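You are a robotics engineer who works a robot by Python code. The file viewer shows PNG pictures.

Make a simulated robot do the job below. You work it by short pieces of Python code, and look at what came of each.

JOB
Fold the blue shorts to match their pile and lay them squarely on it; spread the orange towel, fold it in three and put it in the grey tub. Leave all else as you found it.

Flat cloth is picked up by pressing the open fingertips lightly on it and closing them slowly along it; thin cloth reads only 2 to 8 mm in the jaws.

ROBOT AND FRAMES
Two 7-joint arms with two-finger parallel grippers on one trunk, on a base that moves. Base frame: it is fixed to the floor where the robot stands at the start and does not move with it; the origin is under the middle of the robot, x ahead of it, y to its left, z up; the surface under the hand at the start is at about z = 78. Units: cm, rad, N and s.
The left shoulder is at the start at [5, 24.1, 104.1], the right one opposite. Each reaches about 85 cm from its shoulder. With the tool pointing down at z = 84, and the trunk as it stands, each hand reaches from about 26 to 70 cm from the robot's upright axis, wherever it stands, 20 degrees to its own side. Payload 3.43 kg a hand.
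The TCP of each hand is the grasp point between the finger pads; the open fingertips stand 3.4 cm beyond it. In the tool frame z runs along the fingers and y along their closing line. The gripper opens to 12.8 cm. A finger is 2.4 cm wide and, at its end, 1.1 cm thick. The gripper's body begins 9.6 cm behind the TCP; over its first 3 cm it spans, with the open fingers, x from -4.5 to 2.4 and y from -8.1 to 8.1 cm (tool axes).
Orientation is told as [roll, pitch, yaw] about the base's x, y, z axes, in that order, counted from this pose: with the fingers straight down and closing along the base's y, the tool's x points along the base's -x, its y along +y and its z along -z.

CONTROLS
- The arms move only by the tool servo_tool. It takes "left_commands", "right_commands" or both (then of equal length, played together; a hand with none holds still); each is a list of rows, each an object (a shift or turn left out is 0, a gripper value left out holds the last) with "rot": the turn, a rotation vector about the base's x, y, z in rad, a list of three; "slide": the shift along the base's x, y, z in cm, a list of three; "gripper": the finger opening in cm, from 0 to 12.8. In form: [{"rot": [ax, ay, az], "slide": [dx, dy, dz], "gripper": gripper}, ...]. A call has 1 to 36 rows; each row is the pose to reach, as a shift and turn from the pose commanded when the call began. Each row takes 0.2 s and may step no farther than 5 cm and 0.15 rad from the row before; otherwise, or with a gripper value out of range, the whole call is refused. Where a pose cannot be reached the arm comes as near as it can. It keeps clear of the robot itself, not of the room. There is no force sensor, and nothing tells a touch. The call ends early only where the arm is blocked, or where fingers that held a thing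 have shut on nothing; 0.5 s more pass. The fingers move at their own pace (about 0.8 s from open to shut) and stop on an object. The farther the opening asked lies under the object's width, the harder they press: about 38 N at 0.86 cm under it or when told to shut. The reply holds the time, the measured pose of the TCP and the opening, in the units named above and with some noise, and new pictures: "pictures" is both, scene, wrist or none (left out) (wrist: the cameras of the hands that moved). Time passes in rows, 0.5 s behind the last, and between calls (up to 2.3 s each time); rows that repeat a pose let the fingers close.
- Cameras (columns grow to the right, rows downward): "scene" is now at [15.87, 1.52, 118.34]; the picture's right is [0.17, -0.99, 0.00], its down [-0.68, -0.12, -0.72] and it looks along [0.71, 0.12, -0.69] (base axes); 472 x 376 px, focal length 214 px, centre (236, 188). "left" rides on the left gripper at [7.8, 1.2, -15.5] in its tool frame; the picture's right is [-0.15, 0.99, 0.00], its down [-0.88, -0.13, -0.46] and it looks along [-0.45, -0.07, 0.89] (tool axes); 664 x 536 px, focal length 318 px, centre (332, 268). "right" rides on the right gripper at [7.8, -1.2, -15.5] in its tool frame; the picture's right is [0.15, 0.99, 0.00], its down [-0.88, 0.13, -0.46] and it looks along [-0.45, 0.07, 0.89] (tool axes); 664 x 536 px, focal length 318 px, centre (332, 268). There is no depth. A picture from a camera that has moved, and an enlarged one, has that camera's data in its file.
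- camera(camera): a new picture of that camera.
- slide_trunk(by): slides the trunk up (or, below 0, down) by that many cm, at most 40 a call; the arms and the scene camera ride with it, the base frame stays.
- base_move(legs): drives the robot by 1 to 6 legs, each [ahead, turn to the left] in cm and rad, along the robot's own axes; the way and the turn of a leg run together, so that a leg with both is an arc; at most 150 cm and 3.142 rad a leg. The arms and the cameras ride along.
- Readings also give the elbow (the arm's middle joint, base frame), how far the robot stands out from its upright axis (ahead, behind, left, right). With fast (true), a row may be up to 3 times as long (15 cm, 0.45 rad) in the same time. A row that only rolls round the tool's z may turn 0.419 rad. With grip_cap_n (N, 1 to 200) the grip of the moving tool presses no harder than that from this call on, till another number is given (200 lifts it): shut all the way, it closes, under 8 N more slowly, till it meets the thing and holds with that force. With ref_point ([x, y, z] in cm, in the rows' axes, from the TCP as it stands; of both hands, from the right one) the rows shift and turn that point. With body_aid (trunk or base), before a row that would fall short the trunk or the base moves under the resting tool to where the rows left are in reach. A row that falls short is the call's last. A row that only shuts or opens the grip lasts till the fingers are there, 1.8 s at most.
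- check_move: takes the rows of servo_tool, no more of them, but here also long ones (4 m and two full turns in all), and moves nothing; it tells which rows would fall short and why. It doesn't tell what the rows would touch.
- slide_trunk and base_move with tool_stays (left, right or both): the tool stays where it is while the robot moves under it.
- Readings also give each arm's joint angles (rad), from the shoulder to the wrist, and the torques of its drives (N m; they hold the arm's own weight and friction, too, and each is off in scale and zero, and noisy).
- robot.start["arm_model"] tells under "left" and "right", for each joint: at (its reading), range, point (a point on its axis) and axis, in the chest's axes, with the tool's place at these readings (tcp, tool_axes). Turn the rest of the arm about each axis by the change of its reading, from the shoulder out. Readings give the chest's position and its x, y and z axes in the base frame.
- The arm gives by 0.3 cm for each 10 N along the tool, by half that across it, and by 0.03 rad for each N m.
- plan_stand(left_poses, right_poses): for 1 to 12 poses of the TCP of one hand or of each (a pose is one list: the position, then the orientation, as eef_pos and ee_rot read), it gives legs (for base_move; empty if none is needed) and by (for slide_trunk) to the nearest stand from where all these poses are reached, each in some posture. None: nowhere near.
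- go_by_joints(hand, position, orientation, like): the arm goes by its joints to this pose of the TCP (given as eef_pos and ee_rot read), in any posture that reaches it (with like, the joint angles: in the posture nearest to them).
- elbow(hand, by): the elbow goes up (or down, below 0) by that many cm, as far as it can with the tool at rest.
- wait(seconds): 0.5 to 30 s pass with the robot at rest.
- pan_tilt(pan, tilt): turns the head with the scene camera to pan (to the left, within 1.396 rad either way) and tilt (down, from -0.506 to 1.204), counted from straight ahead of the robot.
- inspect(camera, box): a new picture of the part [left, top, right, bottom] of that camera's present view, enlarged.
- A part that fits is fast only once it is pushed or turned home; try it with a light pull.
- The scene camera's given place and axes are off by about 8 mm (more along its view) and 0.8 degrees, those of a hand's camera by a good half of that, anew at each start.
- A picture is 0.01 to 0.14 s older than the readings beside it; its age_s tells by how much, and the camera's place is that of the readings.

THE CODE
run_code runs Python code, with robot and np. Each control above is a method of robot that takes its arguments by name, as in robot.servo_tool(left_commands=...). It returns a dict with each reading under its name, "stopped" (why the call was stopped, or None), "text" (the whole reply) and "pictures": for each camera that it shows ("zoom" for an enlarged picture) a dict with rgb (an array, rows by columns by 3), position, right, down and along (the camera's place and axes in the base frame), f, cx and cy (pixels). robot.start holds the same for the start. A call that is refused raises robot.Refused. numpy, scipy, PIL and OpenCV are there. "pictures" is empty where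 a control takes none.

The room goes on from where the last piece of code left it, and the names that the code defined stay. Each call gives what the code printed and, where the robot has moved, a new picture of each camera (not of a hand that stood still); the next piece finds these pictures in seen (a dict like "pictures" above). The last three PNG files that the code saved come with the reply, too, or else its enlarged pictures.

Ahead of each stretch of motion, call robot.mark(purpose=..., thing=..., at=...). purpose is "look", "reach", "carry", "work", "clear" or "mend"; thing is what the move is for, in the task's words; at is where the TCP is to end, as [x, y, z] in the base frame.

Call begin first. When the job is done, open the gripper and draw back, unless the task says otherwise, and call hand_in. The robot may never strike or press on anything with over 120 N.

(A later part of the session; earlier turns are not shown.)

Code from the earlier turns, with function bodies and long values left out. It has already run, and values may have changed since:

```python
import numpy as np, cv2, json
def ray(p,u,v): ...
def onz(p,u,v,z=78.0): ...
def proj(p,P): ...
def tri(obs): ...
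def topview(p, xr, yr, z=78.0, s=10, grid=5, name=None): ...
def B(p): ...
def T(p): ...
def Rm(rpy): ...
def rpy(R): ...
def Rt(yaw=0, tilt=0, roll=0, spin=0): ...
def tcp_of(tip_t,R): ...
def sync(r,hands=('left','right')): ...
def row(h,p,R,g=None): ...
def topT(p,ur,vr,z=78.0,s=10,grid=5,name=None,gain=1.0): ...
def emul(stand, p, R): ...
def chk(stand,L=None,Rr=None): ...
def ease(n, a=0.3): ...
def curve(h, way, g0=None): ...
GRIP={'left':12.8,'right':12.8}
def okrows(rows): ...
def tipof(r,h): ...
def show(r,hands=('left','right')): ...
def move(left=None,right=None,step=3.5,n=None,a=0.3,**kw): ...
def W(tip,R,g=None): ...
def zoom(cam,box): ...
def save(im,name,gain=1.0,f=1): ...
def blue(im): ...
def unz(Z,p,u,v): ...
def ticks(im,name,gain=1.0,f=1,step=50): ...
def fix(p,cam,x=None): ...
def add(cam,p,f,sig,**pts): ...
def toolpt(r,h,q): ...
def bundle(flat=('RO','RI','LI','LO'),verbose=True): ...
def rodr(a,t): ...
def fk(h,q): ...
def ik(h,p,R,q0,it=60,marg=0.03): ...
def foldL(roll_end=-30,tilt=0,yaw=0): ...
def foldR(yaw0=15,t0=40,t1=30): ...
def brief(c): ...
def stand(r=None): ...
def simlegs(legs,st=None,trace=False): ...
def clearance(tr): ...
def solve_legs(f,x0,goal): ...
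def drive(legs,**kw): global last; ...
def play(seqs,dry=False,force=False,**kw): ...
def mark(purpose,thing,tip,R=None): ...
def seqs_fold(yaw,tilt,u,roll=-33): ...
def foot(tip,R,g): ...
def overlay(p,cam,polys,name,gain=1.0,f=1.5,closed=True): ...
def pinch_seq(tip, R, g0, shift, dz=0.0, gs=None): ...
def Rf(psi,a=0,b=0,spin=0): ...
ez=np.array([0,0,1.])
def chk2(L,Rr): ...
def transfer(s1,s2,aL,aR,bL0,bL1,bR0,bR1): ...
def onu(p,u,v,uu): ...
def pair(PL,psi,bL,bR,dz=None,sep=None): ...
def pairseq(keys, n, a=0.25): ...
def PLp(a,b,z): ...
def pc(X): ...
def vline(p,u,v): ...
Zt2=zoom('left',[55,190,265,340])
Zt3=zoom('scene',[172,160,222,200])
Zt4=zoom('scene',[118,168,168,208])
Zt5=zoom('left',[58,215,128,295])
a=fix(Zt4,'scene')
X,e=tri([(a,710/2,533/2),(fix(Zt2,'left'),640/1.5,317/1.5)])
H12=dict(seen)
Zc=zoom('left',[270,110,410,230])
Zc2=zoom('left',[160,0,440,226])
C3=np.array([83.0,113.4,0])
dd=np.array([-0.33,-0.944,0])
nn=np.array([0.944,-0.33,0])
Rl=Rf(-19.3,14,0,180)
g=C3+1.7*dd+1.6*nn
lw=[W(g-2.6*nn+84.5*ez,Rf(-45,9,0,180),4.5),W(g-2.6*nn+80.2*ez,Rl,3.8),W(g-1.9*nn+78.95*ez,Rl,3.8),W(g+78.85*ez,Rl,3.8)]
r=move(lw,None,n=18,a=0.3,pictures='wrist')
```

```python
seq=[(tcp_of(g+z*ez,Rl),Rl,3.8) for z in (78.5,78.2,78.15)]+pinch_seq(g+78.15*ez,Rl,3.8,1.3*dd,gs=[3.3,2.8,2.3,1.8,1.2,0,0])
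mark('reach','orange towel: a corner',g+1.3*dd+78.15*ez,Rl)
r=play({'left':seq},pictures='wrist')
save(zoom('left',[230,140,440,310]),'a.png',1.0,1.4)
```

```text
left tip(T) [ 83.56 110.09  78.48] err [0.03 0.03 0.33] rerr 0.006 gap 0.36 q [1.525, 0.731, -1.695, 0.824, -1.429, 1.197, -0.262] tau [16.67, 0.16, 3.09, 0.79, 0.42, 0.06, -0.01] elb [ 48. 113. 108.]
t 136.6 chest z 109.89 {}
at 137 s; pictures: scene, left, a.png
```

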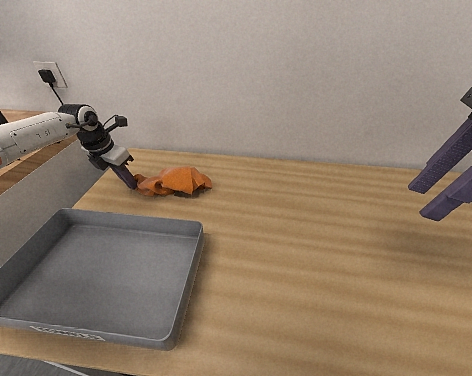

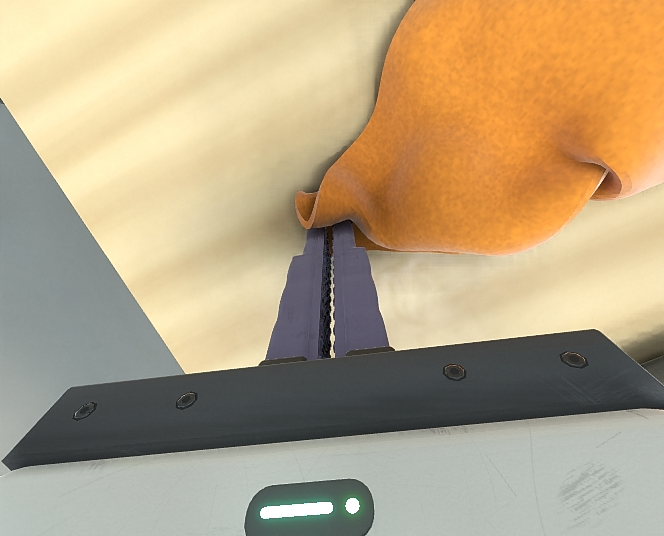

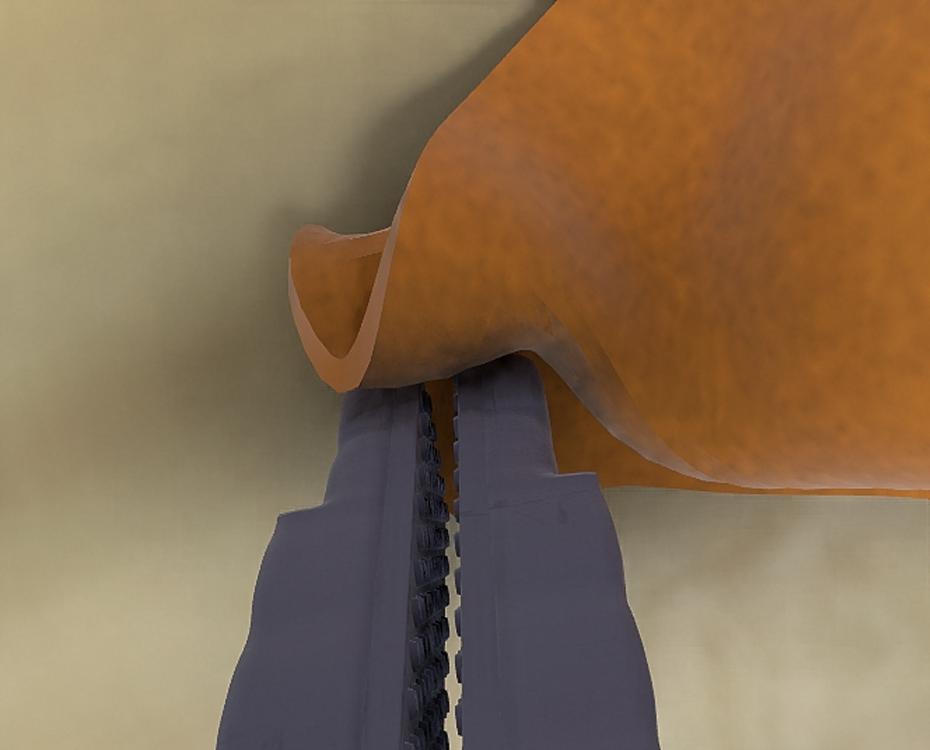

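```python
lw=[W([83.5,109,86],Rf(-19,17,0,180)),W([84,102,104],Rf(-20,35,0,180)),W([82,88,124],Rf(-23,55,0,180)),W([76,70,139],Rf(-25,70,0,180))]
mark('work','orange towel: spread',[76,70,139],Rf(-25,70,0,180))
r=move(lw,None,step=3.8,a=0.3,pictures='wrist')
r=robot.pan_tilt(pan=0.0,tilt=0.3); last=r
```

```text
STOPPED stopped in row 11 (left hand): the held thing left the tool; the commanded pose is now the measured one
t: 139.1
left_eef_pos: [97.83, 88.89, 105.28]
left_ee_rot: [0.0, 0.581, 2.63]
left_finger_gap: 0.0
left_joint angles: [1.881, 0.913, -1.571, 1.285, -1.475, 1.279, 0.035]
left_joint torques: [16.46, -1.89, 6.32, -0.61, 0.12, -0.81, -0.1]
left_elbow: [61.0, 108.5, 116.2]
right_eef_pos: [65.92, 33.9, 106.34]
right_ee_rot: [0.0, 0.14, -1.922]
right_finger_gap: 4.88
right_joint angles: [1.99, 0.99, -1.459, 1.803, -1.152, 1.833, -0.464]
right_joint torques: [11.64, -1.66, 7.05, -2.37, 0.2, -0.35, 0.07]
right_elbow: [43.1, 13.7, 117.8]
left joints allow a turn about the tool's z of: [2.967, -2.967]
trunk travel left (down, up): [-27.1, 13.0]
robot x, y, heading: [29.17, 65.4, -0.164]
stands out: [67.0, 28.0, 53.0, 55.0]
chest position: [29.23, 65.55, 109.97]
chest axes: [[0.9872, -0.1593, 0.0], [0.1593, 0.9872, 0.0], [0.0, 0.0, 1.0]]
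head pan, tilt: [0.098, 0.719]
stopped in row 11 (left hand): the held thing left the tool; the commanded pose is now the measured one
left tip(T) [ 83.97 102.87 102.44] err [0. 0. 0.] rerr 0.000 gap 0.0 q [1.881, 0.913, -1.571, 1.285, -1.475, 1.279, 0.035] tau [16.46, -1.89, 6.32, -0.61, 0.12, -0.81, -0.1] elb [ 43. 117. 116.]
t 139.1 chest z 109.97 {}
at 140 s; pictures: scene, left
```

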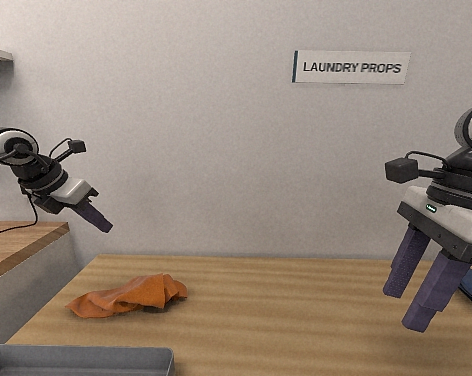

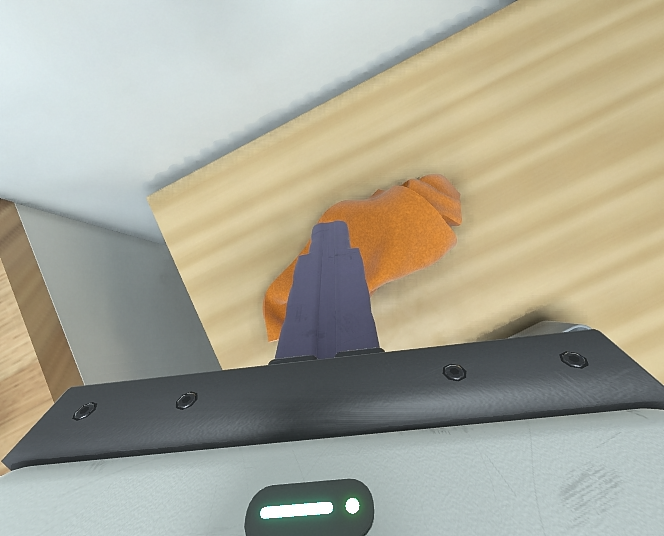

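```python
H13=dict(seen)
Zt=zoom('scene',[58,245,198,350]); save(Zt,'a.png',1.6,2)
Zt2=zoom('left',[250,160,480,360]); save(Zt2,'b.png',1.0,1.4)
Zt3=zoom('scene',[60,275,120,325]); save(Zt3,'c.png',1.6,2)
```

```text
at 140 s; pictures: a.png, b.png, c.png
```

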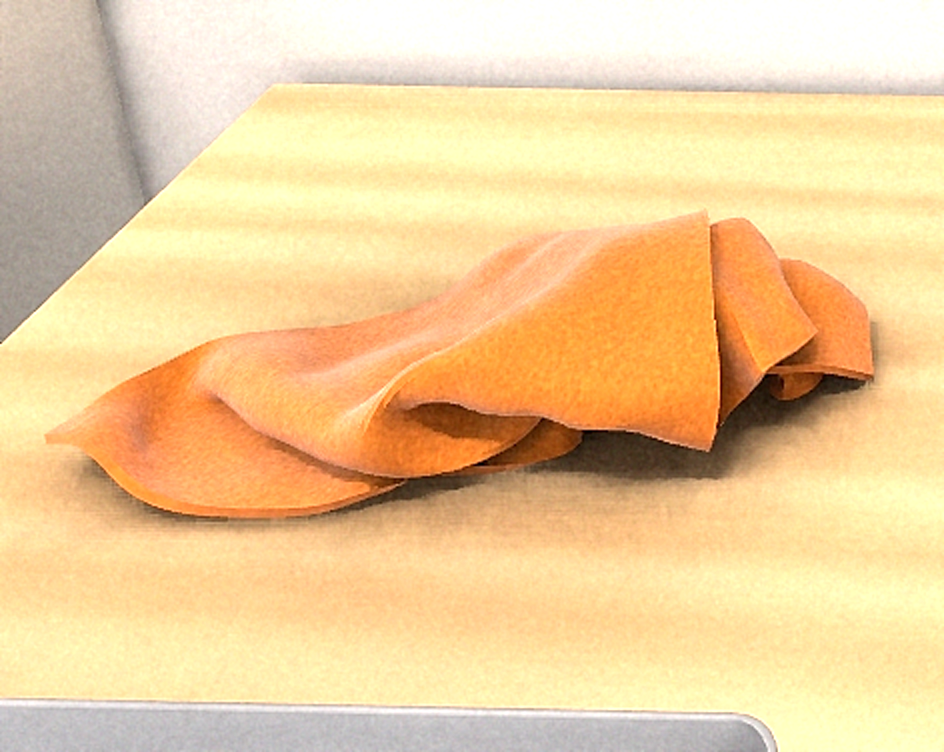

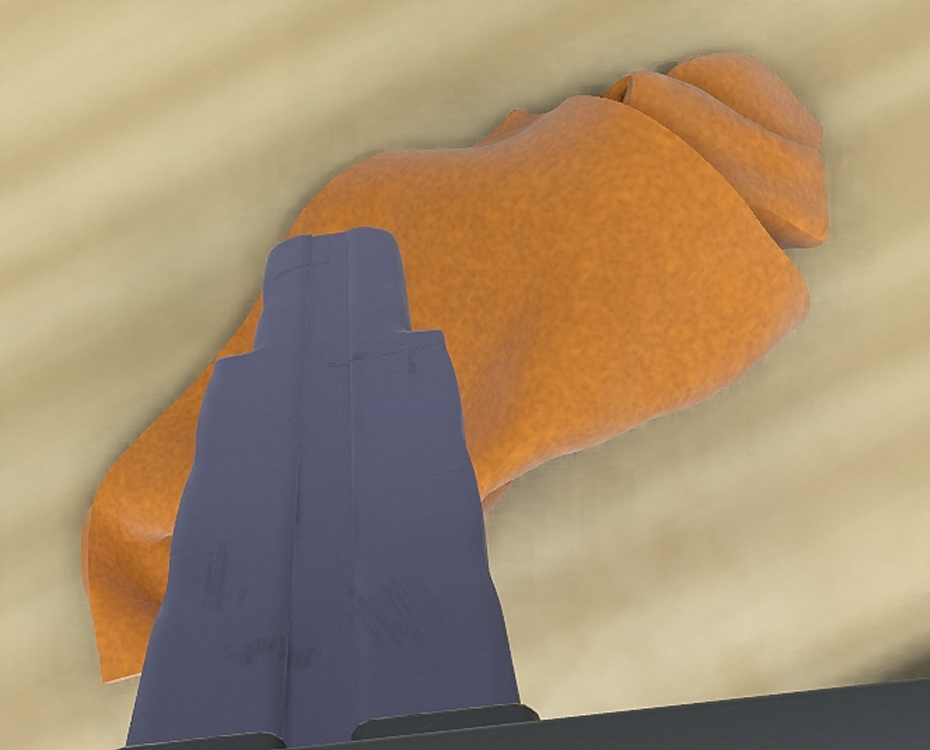

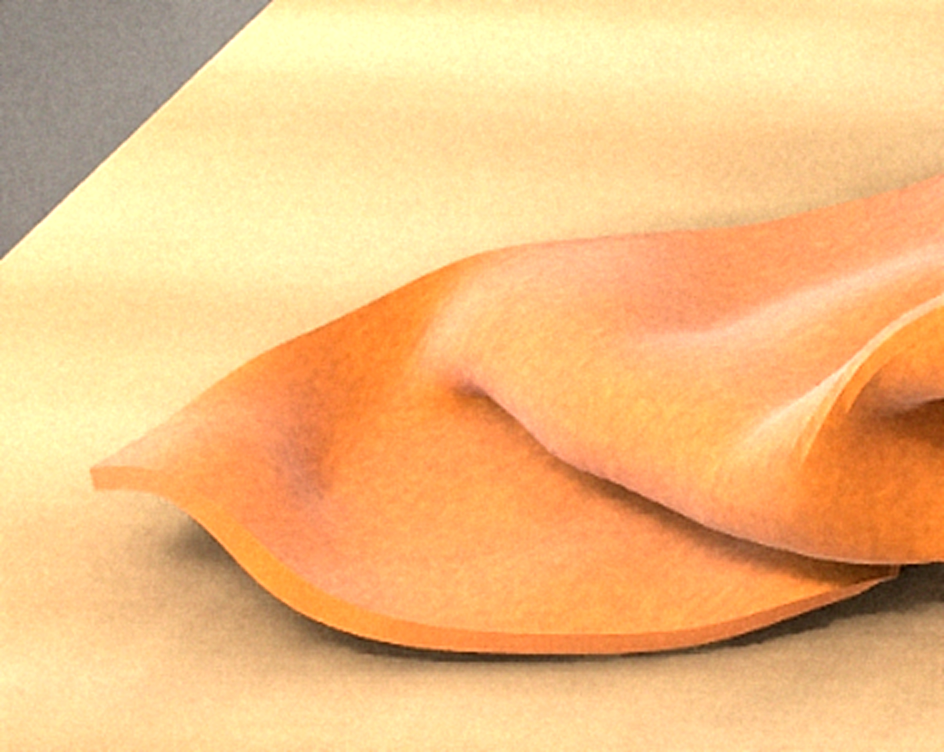

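```python
GRIP['left']=0.0
X,e=tri([(fix(Zt3,'scene'),91/2,476/2),(fix(Zt2,'left'),105/1.4,683/1.4)]); C3=T(X); print(np.round(C3,1),e)
a=fix(Zt3,'scene')
for (u,v) in [(300,600),(500,640),(720,630),(320,480),(300,410)]: print(np.round(T(onz(a,u/2,v/2,78.5)),1))
Rl=Rf(0,10,0,180); t=np.array([C3[0]+1.8,C3[1]-2.2,84.5])
mark('mend','orange towel: a corner',t,Rl)
r=move([W(t,Rl,7)],None,step=3.2,pictures='wrist')
Zc=zoom('left',[200,110,470,330]); save(Zc,'a.png',1.0,1.4); topT(fix(Zc,'left'),(72,92),(103,121),z=78.5,s=36,name='b.png',grid=2)
```

```text
[ 80.2 115.8  80.4] [array([ 0.7, -0.2]), array([-0.2,  0.3])]
[ 79.4 111.9  78.5]
[ 78.7 107.8  78.5]
[ 79.  104.1  78.5]
[ 82.  113.4  78.5]
[ 83.6 114.9  78.5]
left tip(T) [ 82.   113.64  84.47] err [ 0.   -0.   -0.03] rerr 0.003 gap 7.09 q [1.639, 0.75, -1.686, 0.81, -1.497, 1.379, 0.054] tau [19.41, -0.57, 4.37, -0.51, 0.06, -0.24, -0.1] elb [ 47. 113. 111.]
t 143.1 chest z 109.97 {}
at 143 s; pictures: scene, left, a.png, b.png
```

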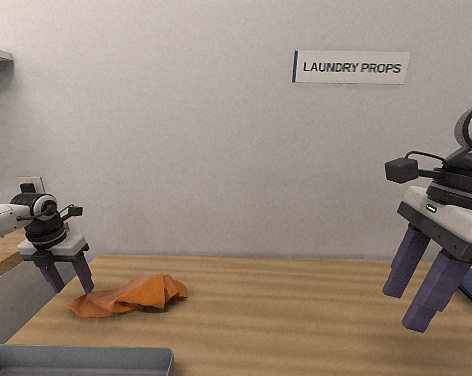

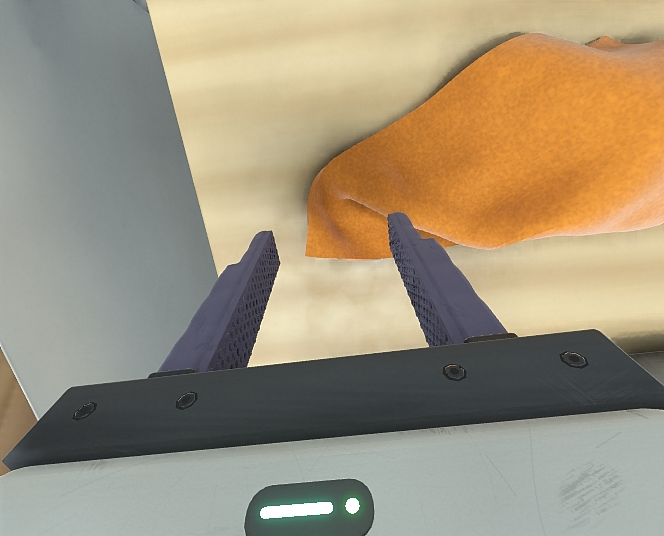

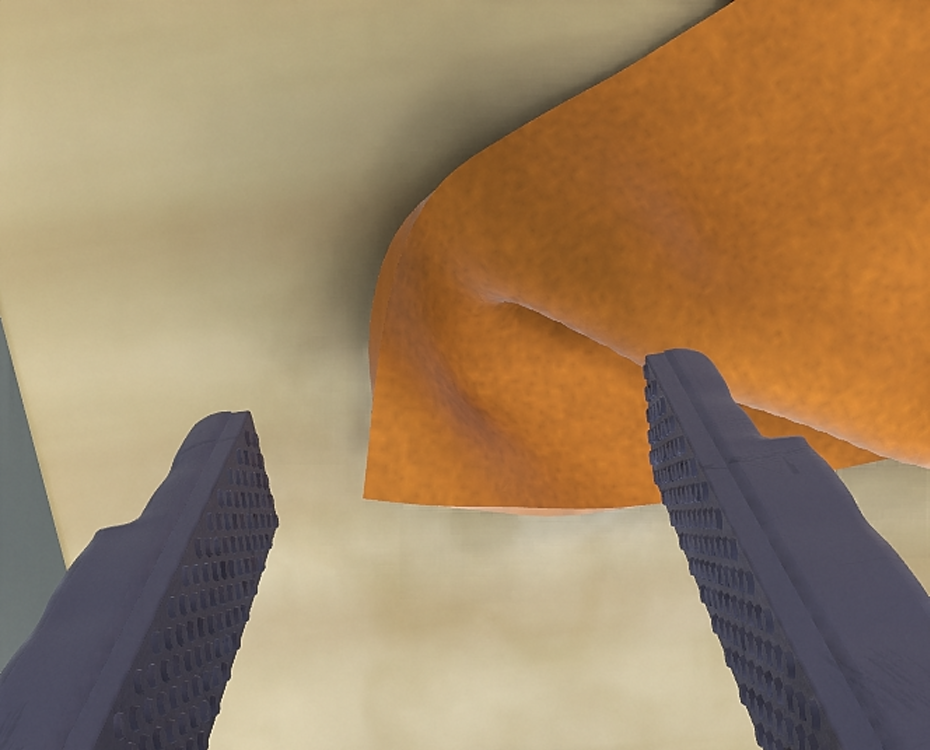

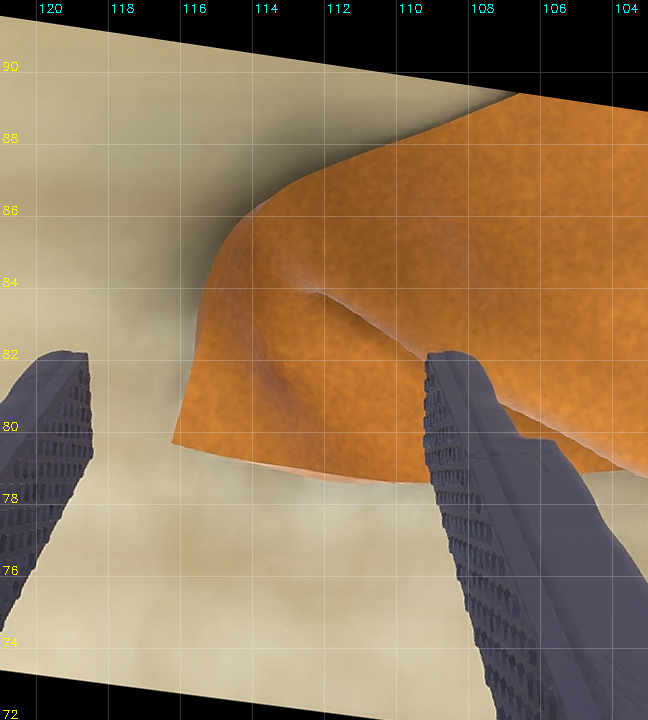

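```python
yw=np.radians(22); cl=np.array([-np.sin(yw),np.cos(yw),0]); Rl=Rf(22,8,0,180)
g=np.array([81.7,112.0,0])+2.7*cl
mark('mend','orange towel: a corner',g-2.2*cl+78.15*ez,Rl)
f,_=curve('left',[W(g+81.5*ez,Rl,5.4),W(g+78.15*ez,Rl,5.4)])
seq=[f(s) for s in ease(7,0.35)]+pinch_seq(g+78.15*ez,Rl,5.4,-2.3*cl,gs=[4.9,4.3,3.7,3.1,2.5,1.9,1.2,0])
r=play({'left':seq},pictures='wrist')
save(zoom('left',[230,140,440,310]),'a.png',1.0,1.4); save(zoom('scene',[50,265,125,325]),'b.png',1.6,2)
```

```text
left tip(T) [ 81.55 112.48  78.42] err [-0.02  0.11  0.26] rerr 0.006 gap 0.47 q [1.541, 0.7, -1.716, 0.805, -1.539, 1.309, 0.494] tau [16.42, -0.63, 3.3, 0.78, 0.56, -0.24, 0.01] elb [ 48. 112. 109.]
t 146.7 chest z 109.98 {}
at 147 s; pictures: scene, left, a.png, b.png
```

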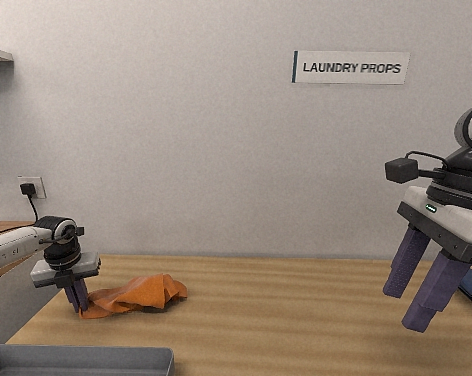

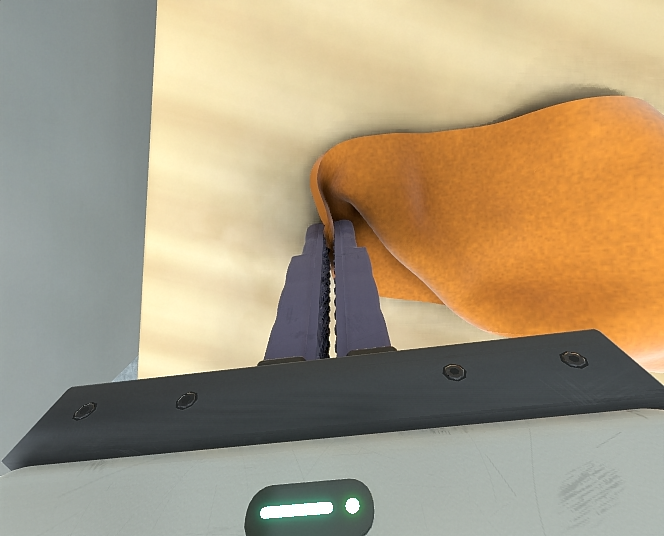

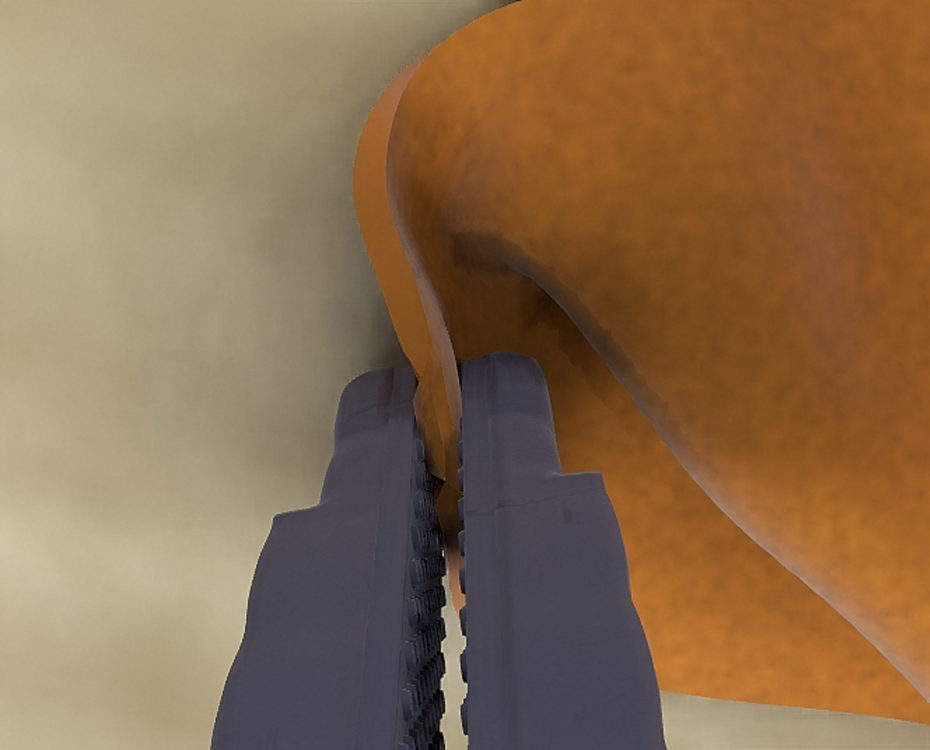

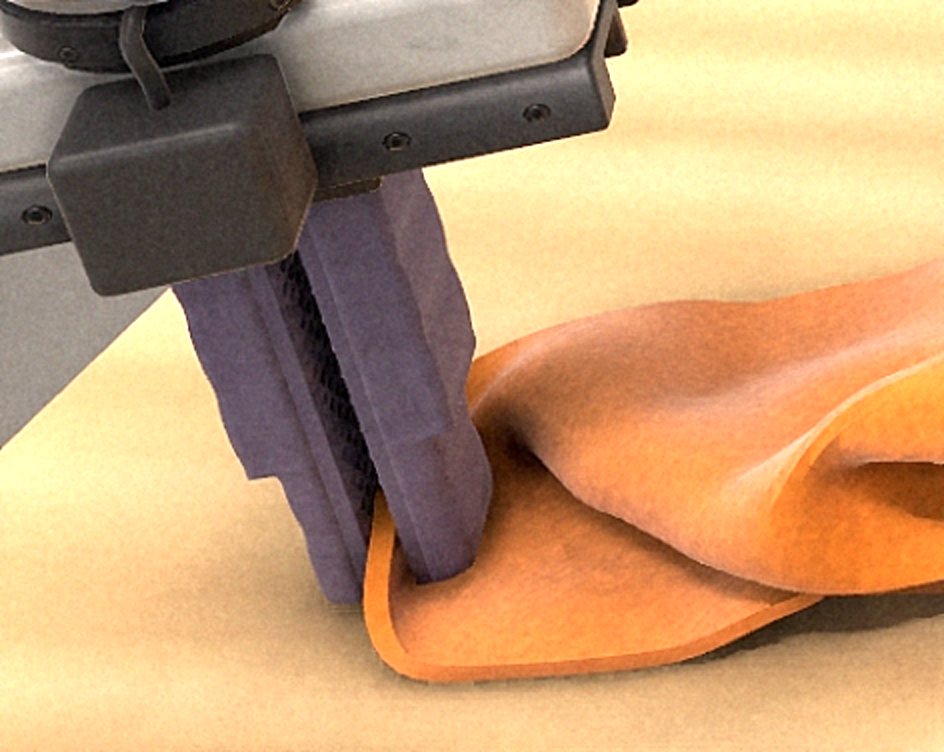

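```python
lw=[W([81.5,111,87],Rf(-152,5,3,0)),W([83,104,104],Rf(-125,0,20,0)),W([82,90,124],Rf(-100,0,45,0)),W([76,72,140],Rf(-95,5,65,0))]
mark('work','orange towel: spread',[76,72,140],Rf(-95,5,65,0))
r=move(lw,None,step=3.5,a=0.3,pictures='both')
```

```text
CHECK: left hand would fall short: row 6, 7, 8 (row 6: the arm is stretched; short by 0.8 cm and 0.017 rad; another posture of the arm reaches the last pose; with body_aid the robot looks for a place from which the rows are in reach)
Traceback (most recent call last):
  File "code68", line 4, in <module>
    r=move(lw,None,step=3.5,a=0.3,pictures='both')
  File "code7", line 55, in move
    return play(seqs,**kw)
  File "code17", line 8, in play
    if not dry: raise RuntimeError('would fall short; nothing moved')
                ^^^^^^^^^^^^^^^^^^^^^^^^^^^^^^^^^^^^^^^^^^^^^^^^^^^^^
RuntimeError: would fall short; nothing moved
at 147 s; pictures: scene
```

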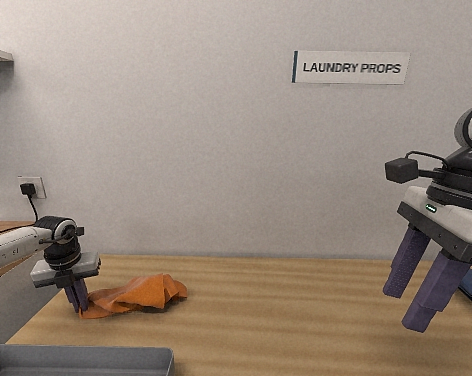

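```python
lw=[W([81,110.5,87],Rt(16,14,0,180)),W([82,103,104],Rf(-125,-12,26,0)),W([81,89,124],Rf(-100,0,48,0)),W([76,72,140],Rf(-95,5,65,0))]
mark('work','orange towel: spread',[76,72,140],Rf(-95,5,65,0))
r=move(lw,None,step=3.5,a=0.3,pictures='both')
```

```text
left tip(T) [ 76.03  72.   139.98] err [ 0.03  0.01 -0.01] rerr 0.003 gap 0.43 q [2.466, 0.239, -1.449, 1.159, -1.698, 1.407, 2.429] tau [14.01, 1.43, 3.8, -3.61, -1.23, -1.11, -0.09] elb [ 42.  99. 134.]
t 153.6 chest z 109.92 {}
at 154 s; pictures: scene, left
```

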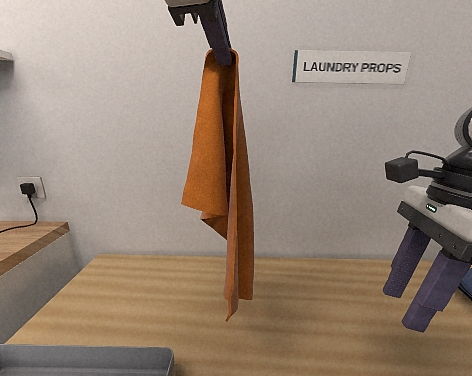

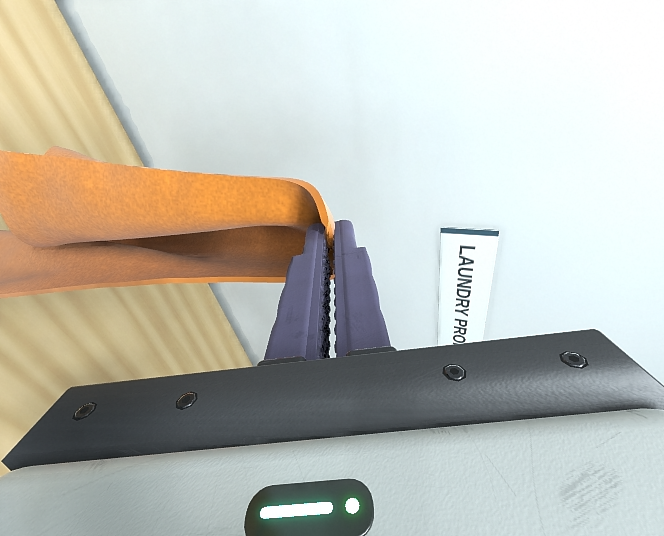

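```python
H14=dict(seen)
Zt=zoom('scene',[130,30,320,190]); save(Zt,'a.png',1.6,2)
Zt2=zoom('scene',[130,175,320,330]); save(Zt2,'b.png',1.6,2)
Zt3=zoom('left',[0,100,360,340]); save(Zt3,'c.png',1.0,1.5)
q=fix(H14['scene'],'scene')
for nm,(u,v) in dict(cornerL=(182,204),low=(227,321),lowR=(253,299),mid=(201,218)).items(): print(nm,[np.round(onu(q,u,v,uu),1).tolist() for uu in (70,74,78,82)])
```

```text
cornerL [[70.0, 79.5, 114.9], [74.0, 80.6, 113.4], [78.0, 81.6, 111.8], [82.0, 82.7, 110.2]]
low [[70.0, 71.3, 88.1], [74.0, 71.5, 83.5], [78.0, 71.6, 78.9], [82.0, 71.8, 74.3]]
lowR [[70.0, 65.9, 94.1], [74.0, 65.5, 90.2], [78.0, 65.1, 86.3], [82.0, 64.6, 82.4]]
mid [[70.0, 76.2, 112.3], [74.0, 76.9, 110.4], [78.0, 77.6, 108.5], [82.0, 78.3, 106.6]]
at 157 s; pictures: a.png, b.png, c.png
```

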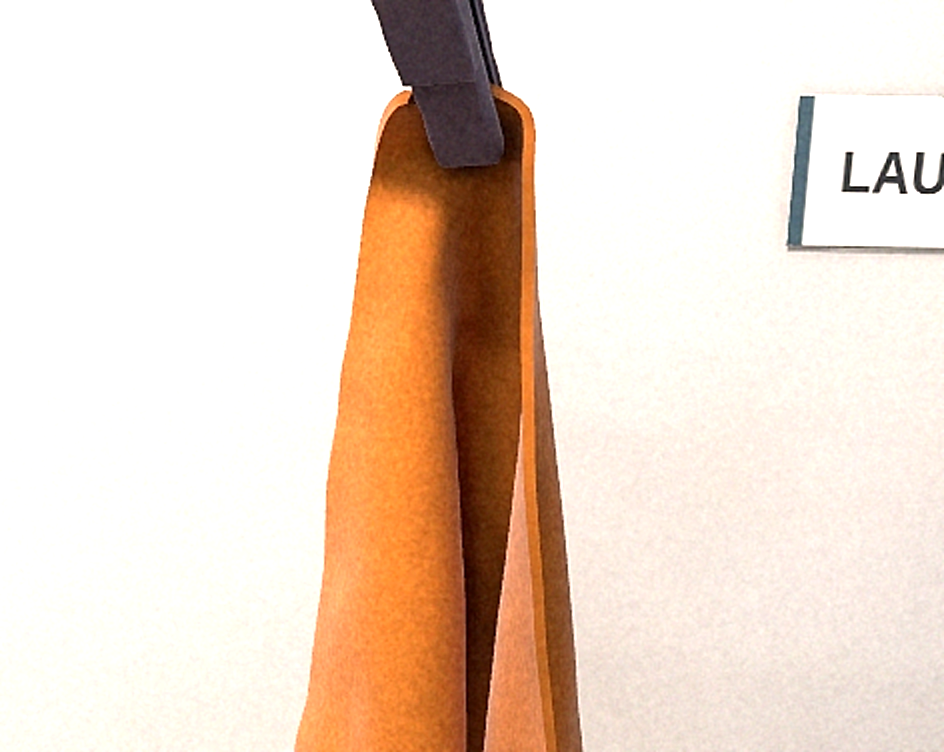

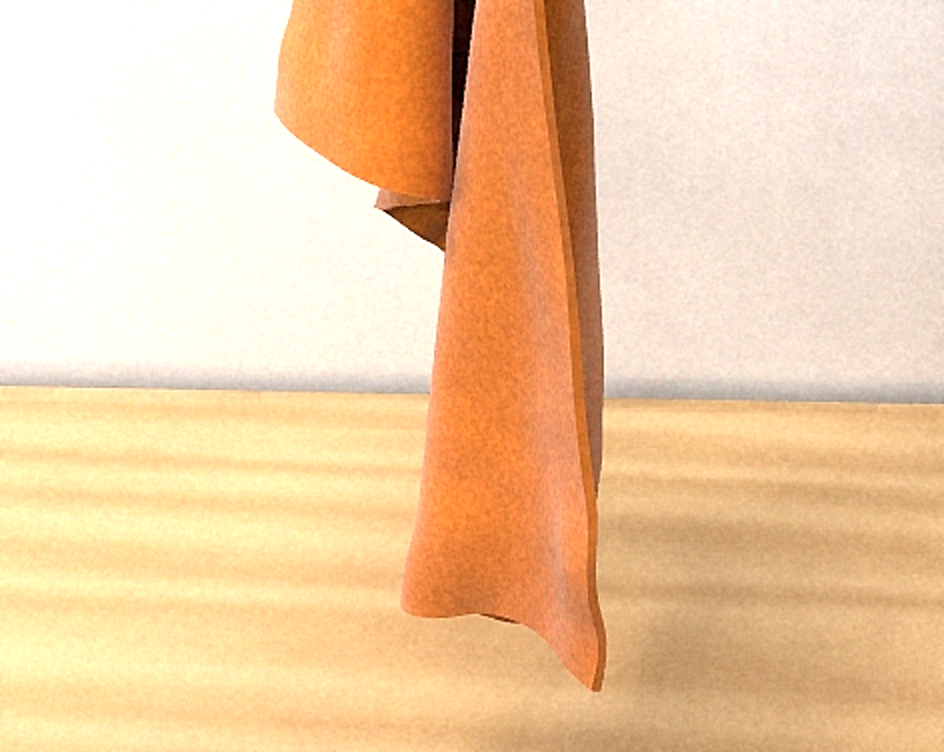

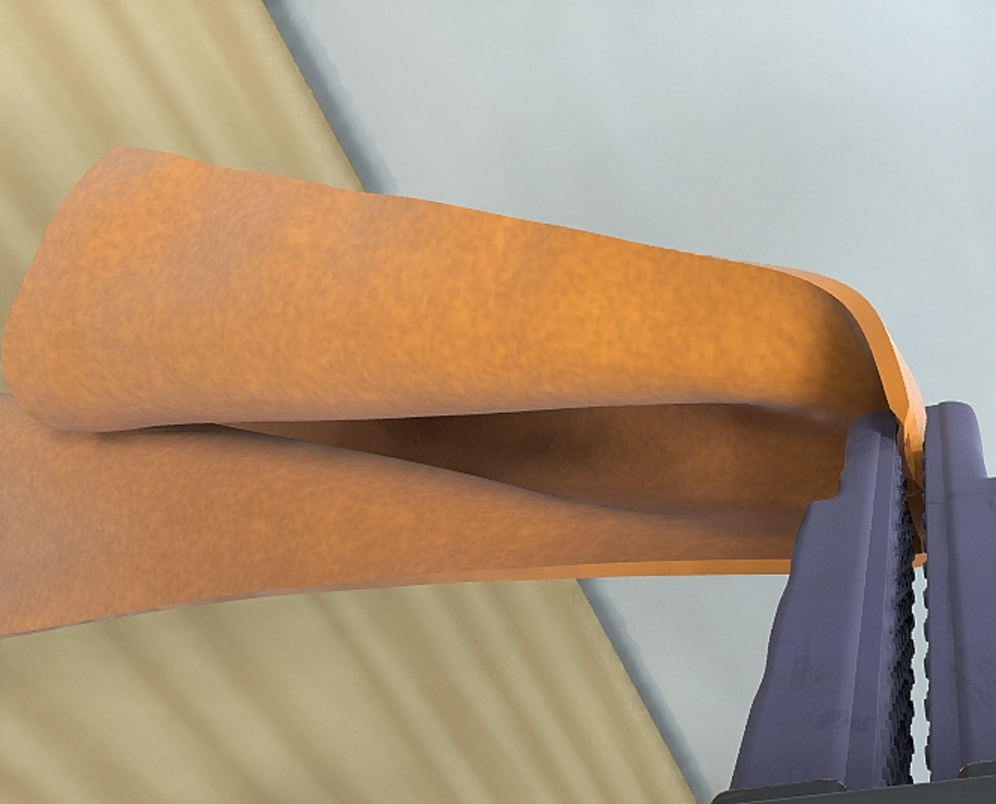

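```python
lw=[W([75,71.5,139.7],Rf(-95,4,57,45)),W([74,71,139.3],Rf(-95,3,52,90)),W([73,70.5,139],Rf(-95,3,52,135)),W([72.5,70,139],Rf(-95,5,55,180))]
Rr=Rf(90,45,-35,180)
print('right dir',np.round(T(Rr[:,2]),2),'closing',np.round(T(Rr[:,1]),2),'x',np.round(T(Rr[:,0]),2))
rw=[W([63,48,113],Rr,7)]
mark('work','orange towel: spread',[72.5,70,139],Rf(-95,5,55,180))
r=move(lw,rw,step=4.3,a=0.22,pictures='both')
```

```text
right dir [ 0.41  0.71 -0.58] closing [ 0.82 -0.    0.57] x [-0.41  0.71  0.58]
left tip(T) [ 72.54  69.98 139.03] err [ 0.04 -0.04  0.04] rerr 0.004 gap 0.43 q [2.508, 0.113, -1.405, 0.965, -1.573, 1.58, -0.771] tau [13.47, 1.96, 2.7, -3.44, -1.05, -0.92, -0.08] elb [ 41.  95. 135.]
right tip(T) [ 62.96  47.96 113.03] err [-0.03 -0.04  0.04] rerr 0.003 gap 6.88 q [1.819, 1.379, -1.199, 1.93, -0.93, 1.232, -1.141] tau [8.78, -2.51, 7.35, -2.72, 0.33, -1.11, 0.03] elb [ 31.  15. 112.]
t 163.8 chest z 109.92 {}
at 164 s; pictures: scene, right, left
```

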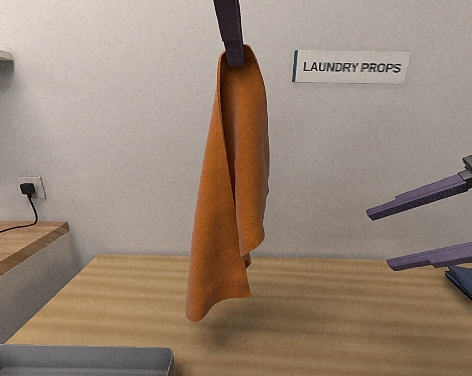

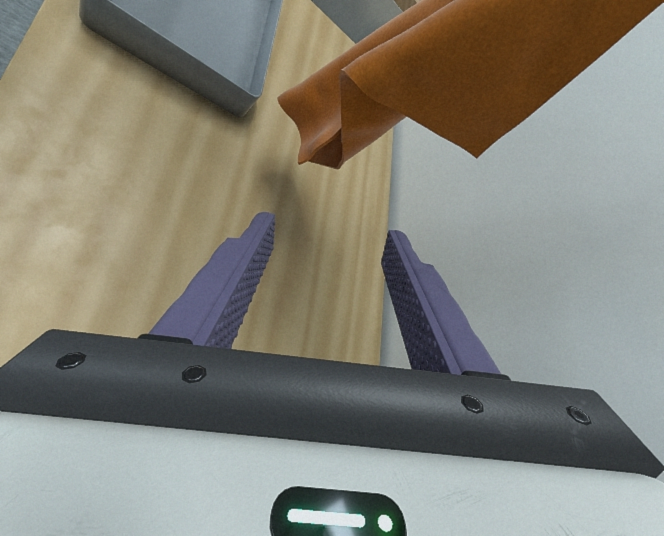

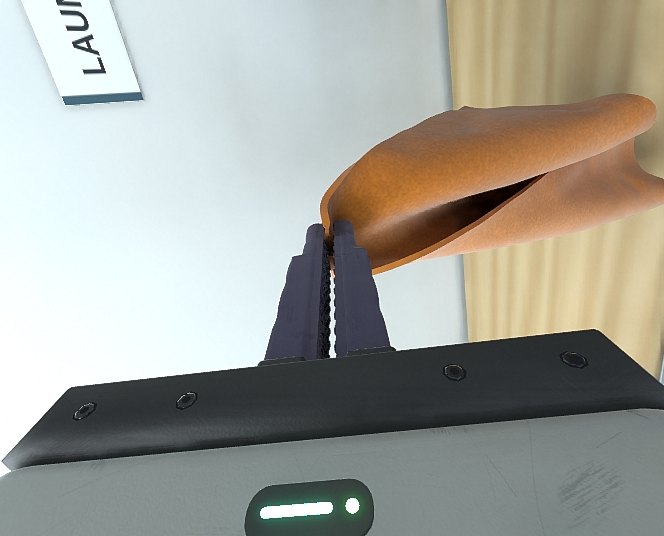

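```python
Zr=zoom('right',[260,0,664,200]); Zs_=zoom('scene',[180,150,310,330]); Zl=zoom('left',[400,70,664,280])
save(Zr,'a.png',1.5,1.5); save(Zs_,'b.png',1.7,2); save(Zl,'c.png',1.1,1.4)
```

```text
at 167 s; pictures: a.png, b.png, c.png
```

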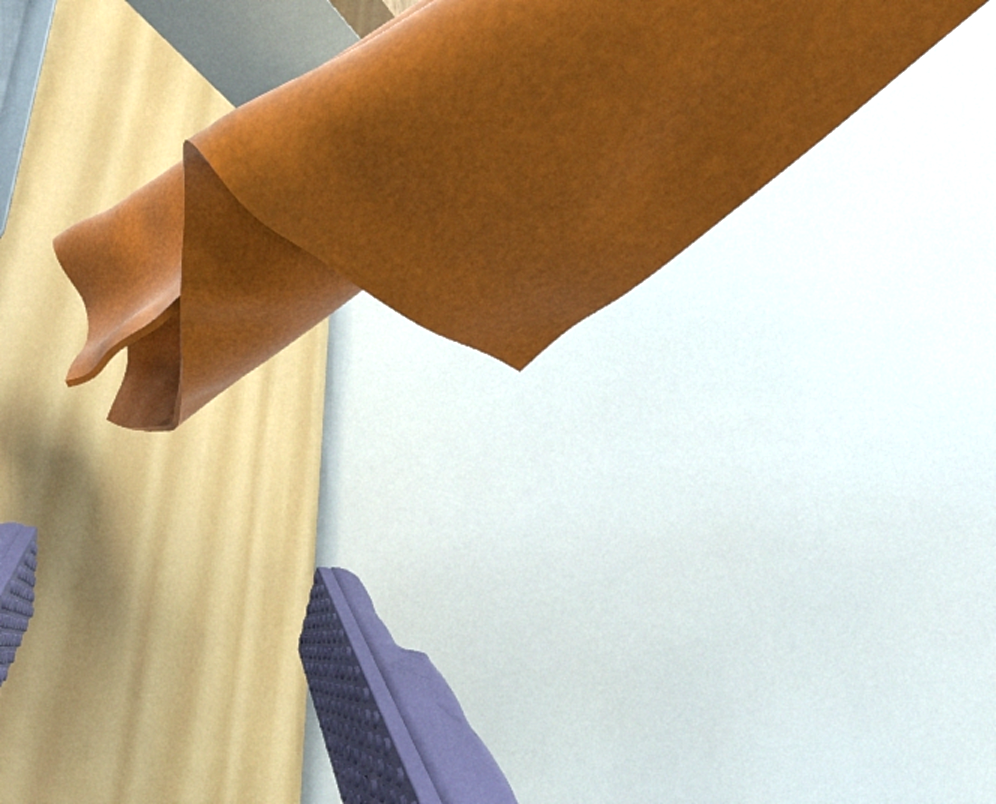

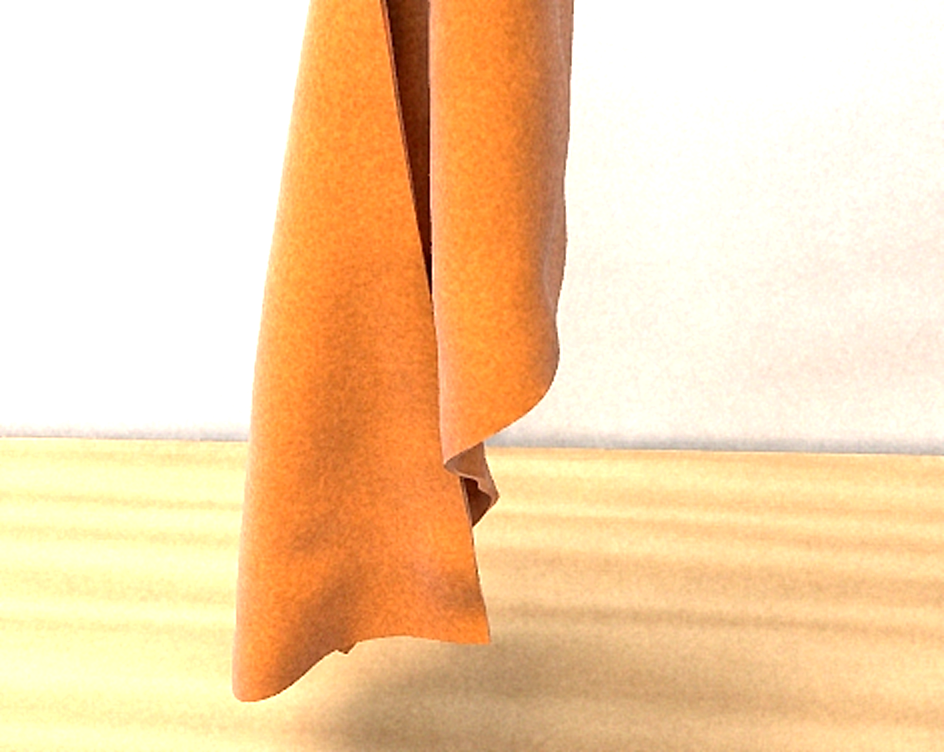

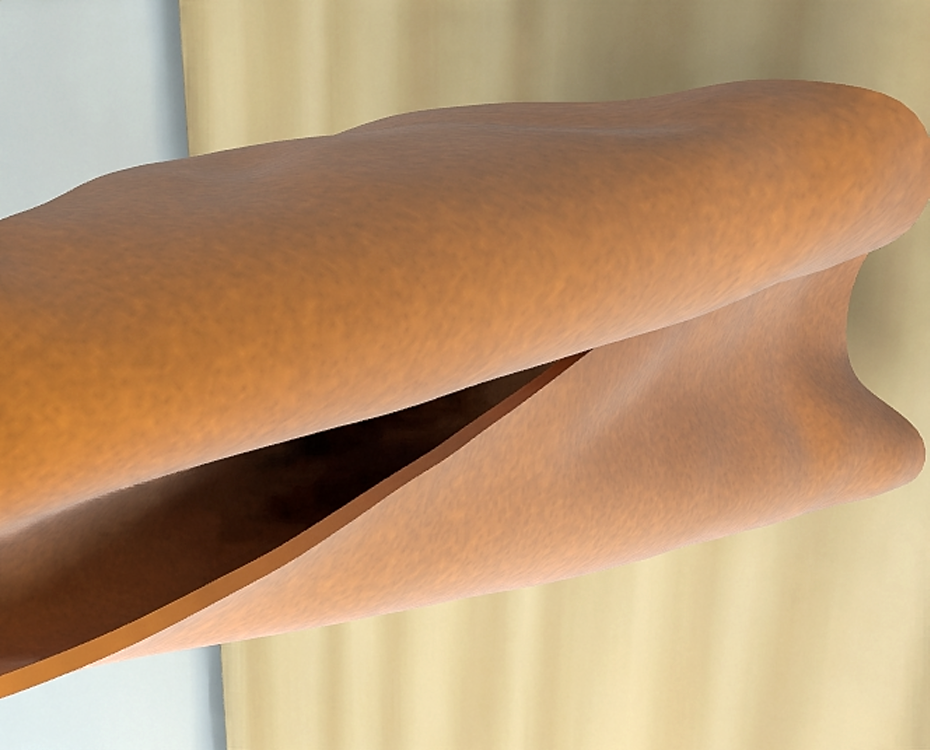

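```python
a=fix(Zs_,'scene'); b=fix(Zr,'right')
for nm,(p1,p2) in dict(fold=((447,466),(188,142)),longc=((490,642),(67,383)),low=((345,652),(108,418)),fold2=((497,497),(178,428)),botleft=((240,698),(53,243))).items():
    X,e=tri([(a,p1[0]/2,p1[1]/2),(b,p2[0]/1.5,p2[1]/1.5)]); print(nm,np.round(T(X),1),e,'from grip %.1f'%np.linalg.norm(T(X)-tipof(last,'left')))
def onv(p,u,v,vv):
    o,d=ray(p,u,v); o,d=T(o),T(d); return o+d*(vv-o[1])/d[1]
for nm,(u,v) in dict(B=(520,370),e1=(640,283),e2=(900,72),b1=(400,315),b2=(260,220)).items():
    for vv in (62,64,66,68):
        X=onv(b,u/1.5,v/1.5,vv); print(nm,np.round(X,1),'scene px',np.round(proj(a,B(X))*2),'from grip %.1f'%np.linalg.norm(X-tipof(last,'left')))
```

```text
fold [ 64.7  69.3 107.7] [array([-1.9, -7.6]), array([-9.4,  3.2])] from grip 32.3
longc [68.3 66.8 94.7] [array([-0.4, -1.1]), array([-1.1,  0.3])] from grip 44.6
low [77.7 74.8 84. ] [array([0.3, 0.9]), array([ 0.9, -0.2])] from grip 55.5
fold2 [74.4 66.1 97.6] [array([1.2, 3.4]), array([ 4.2, -1.3])] from grip 41.6
botleft [67.8 78.7 91.2] [array([0.5, 2.2]), array([ 2.1, -0.6])] from grip 48.9
B [ 77.1  62.  115.3] scene px [591. 174.] from grip 25.5
B [ 79.5  64.  114.1] scene px [545. 180.] from grip 26.5
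B [ 81.8  66.  113. ] scene px [503. 186.] from grip 27.9
B [ 84.2  68.  111.8] scene px [466. 191.] from grip 29.6
e1 [ 75.7  62.  120.2] scene px [603.  85.] from grip 20.7
e1 [ 77.9  64.  119.5] scene px [554.  89.] from grip 21.1
e1 [ 80.1  66.  118.8] scene px [510.  92.] from grip 22.0
e1 [ 82.3  68.  118.1] scene px [470.  94.] from grip 23.2
e2 [ 72.9  62.  127.1] scene px [627. -63.] from grip 14.4
e2 [ 74.9  64.  127.1] scene px [572. -66.] from grip 13.6
e2 [ 76.8  66.  127. ] scene px [523. -68.] from grip 13.4
e2 [ 78.8  68.  127. ] scene px [478. -69.] from grip 13.7
b1 [ 71.6  62.  113.6] scene px [608. 247.] from grip 26.7
b1 [ 73.4  64.  112.3] scene px [557. 257.] from grip 27.4
b1 [ 75.3  66.  111. ] scene px [511. 266.] from grip 28.4
b1 [ 77.1  68.  109.7] scene px [468. 274.] from grip 29.7
b2 [ 65.1  62.  112.8] scene px [637. 333.] from grip 28.4
b2 [ 66.3  64.  111.4] scene px [578. 349.] from grip 28.9
b2 [ 67.6  66.  110. ] scene px [524. 363.] from grip 29.7
b2 [ 68.8  68.  108.7] scene px [474. 376.] from grip 30.7
at 167 s; pictures: none, as the robot has not moved
```

```python
Rl=Rf(-165,3,55,180); Rr=Rf(100,95,0,180)
lw=[W([70,71,137.5],Rf(-130,4,55,180)),W([67,72,136],Rl)]
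rw=[W([66,47,110],Rr,7)]
mark('work','orange towel: spread',[67,72,136],Rl)
r=move(lw,rw,n=18,a=0.4,pictures='none')
```

```text
left tip(T) [ 67.05  72.02 136.  ] err [0.06 0.02 0.  ] rerr 0.003 gap 0.41 q [2.15, 0.349, -0.969, 0.843, -1.044, 1.681, -1.939] tau [16.34, -0.63, 3.52, 0.37, 0.69, -1.26, -0.09] elb [ 47. 103. 127.]
right tip(T) [ 66.02  46.99 109.99] err [ 0.01 -0.01  0.01] rerr 0.004 gap 6.88 q [1.368, 1.035, -1.312, 1.143, -0.042, 1.648, -1.531] tau [14.34, 2.1, 7.1, 1.62, 0.95, -0.26, 0.05] elb [ 41.  20. 107.]
t 171.0 chest z 110.0 {}
at 171 s; pictures: scene, right, left
```

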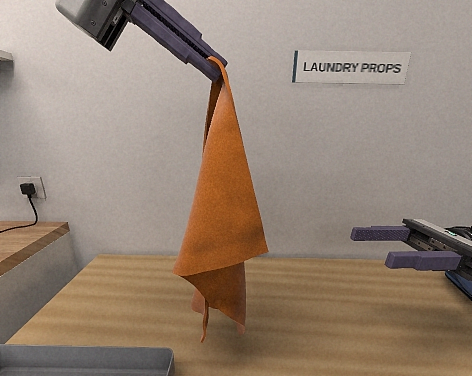

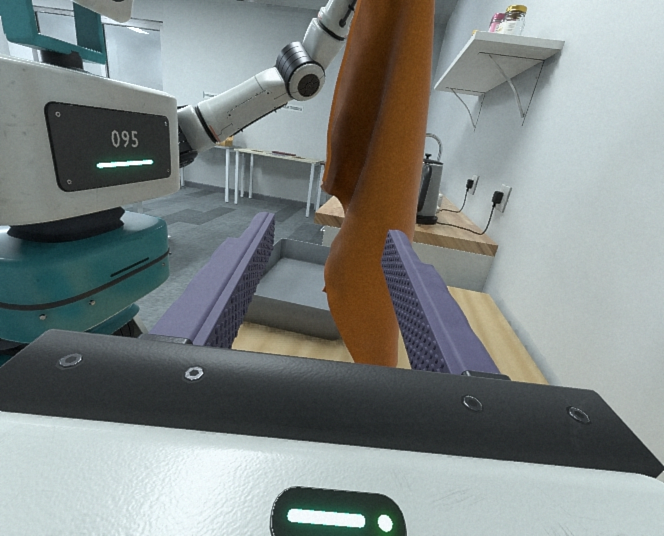

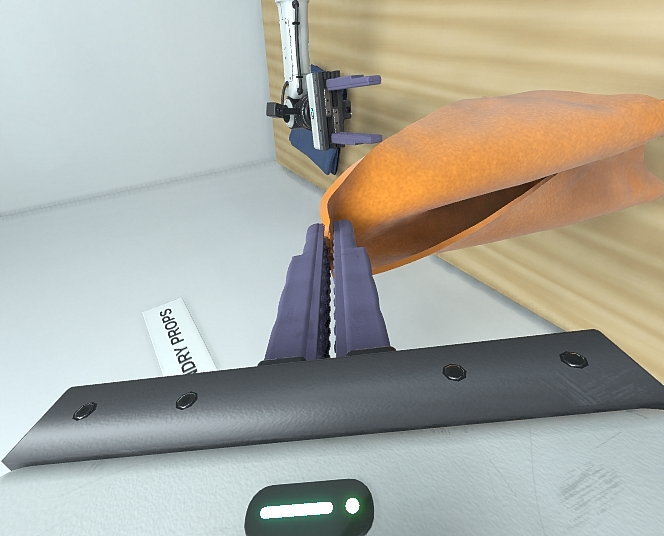

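```python
Pr=robot.camera(camera='right')['pictures']['right']; Zs_=zoom('scene',[185,130,345,300])
save(Pr,'a.png',1.3,1.5); save(Zs_,'b.png',1.7,2)
```

```text
at 173 s; pictures: a.png, b.png
```

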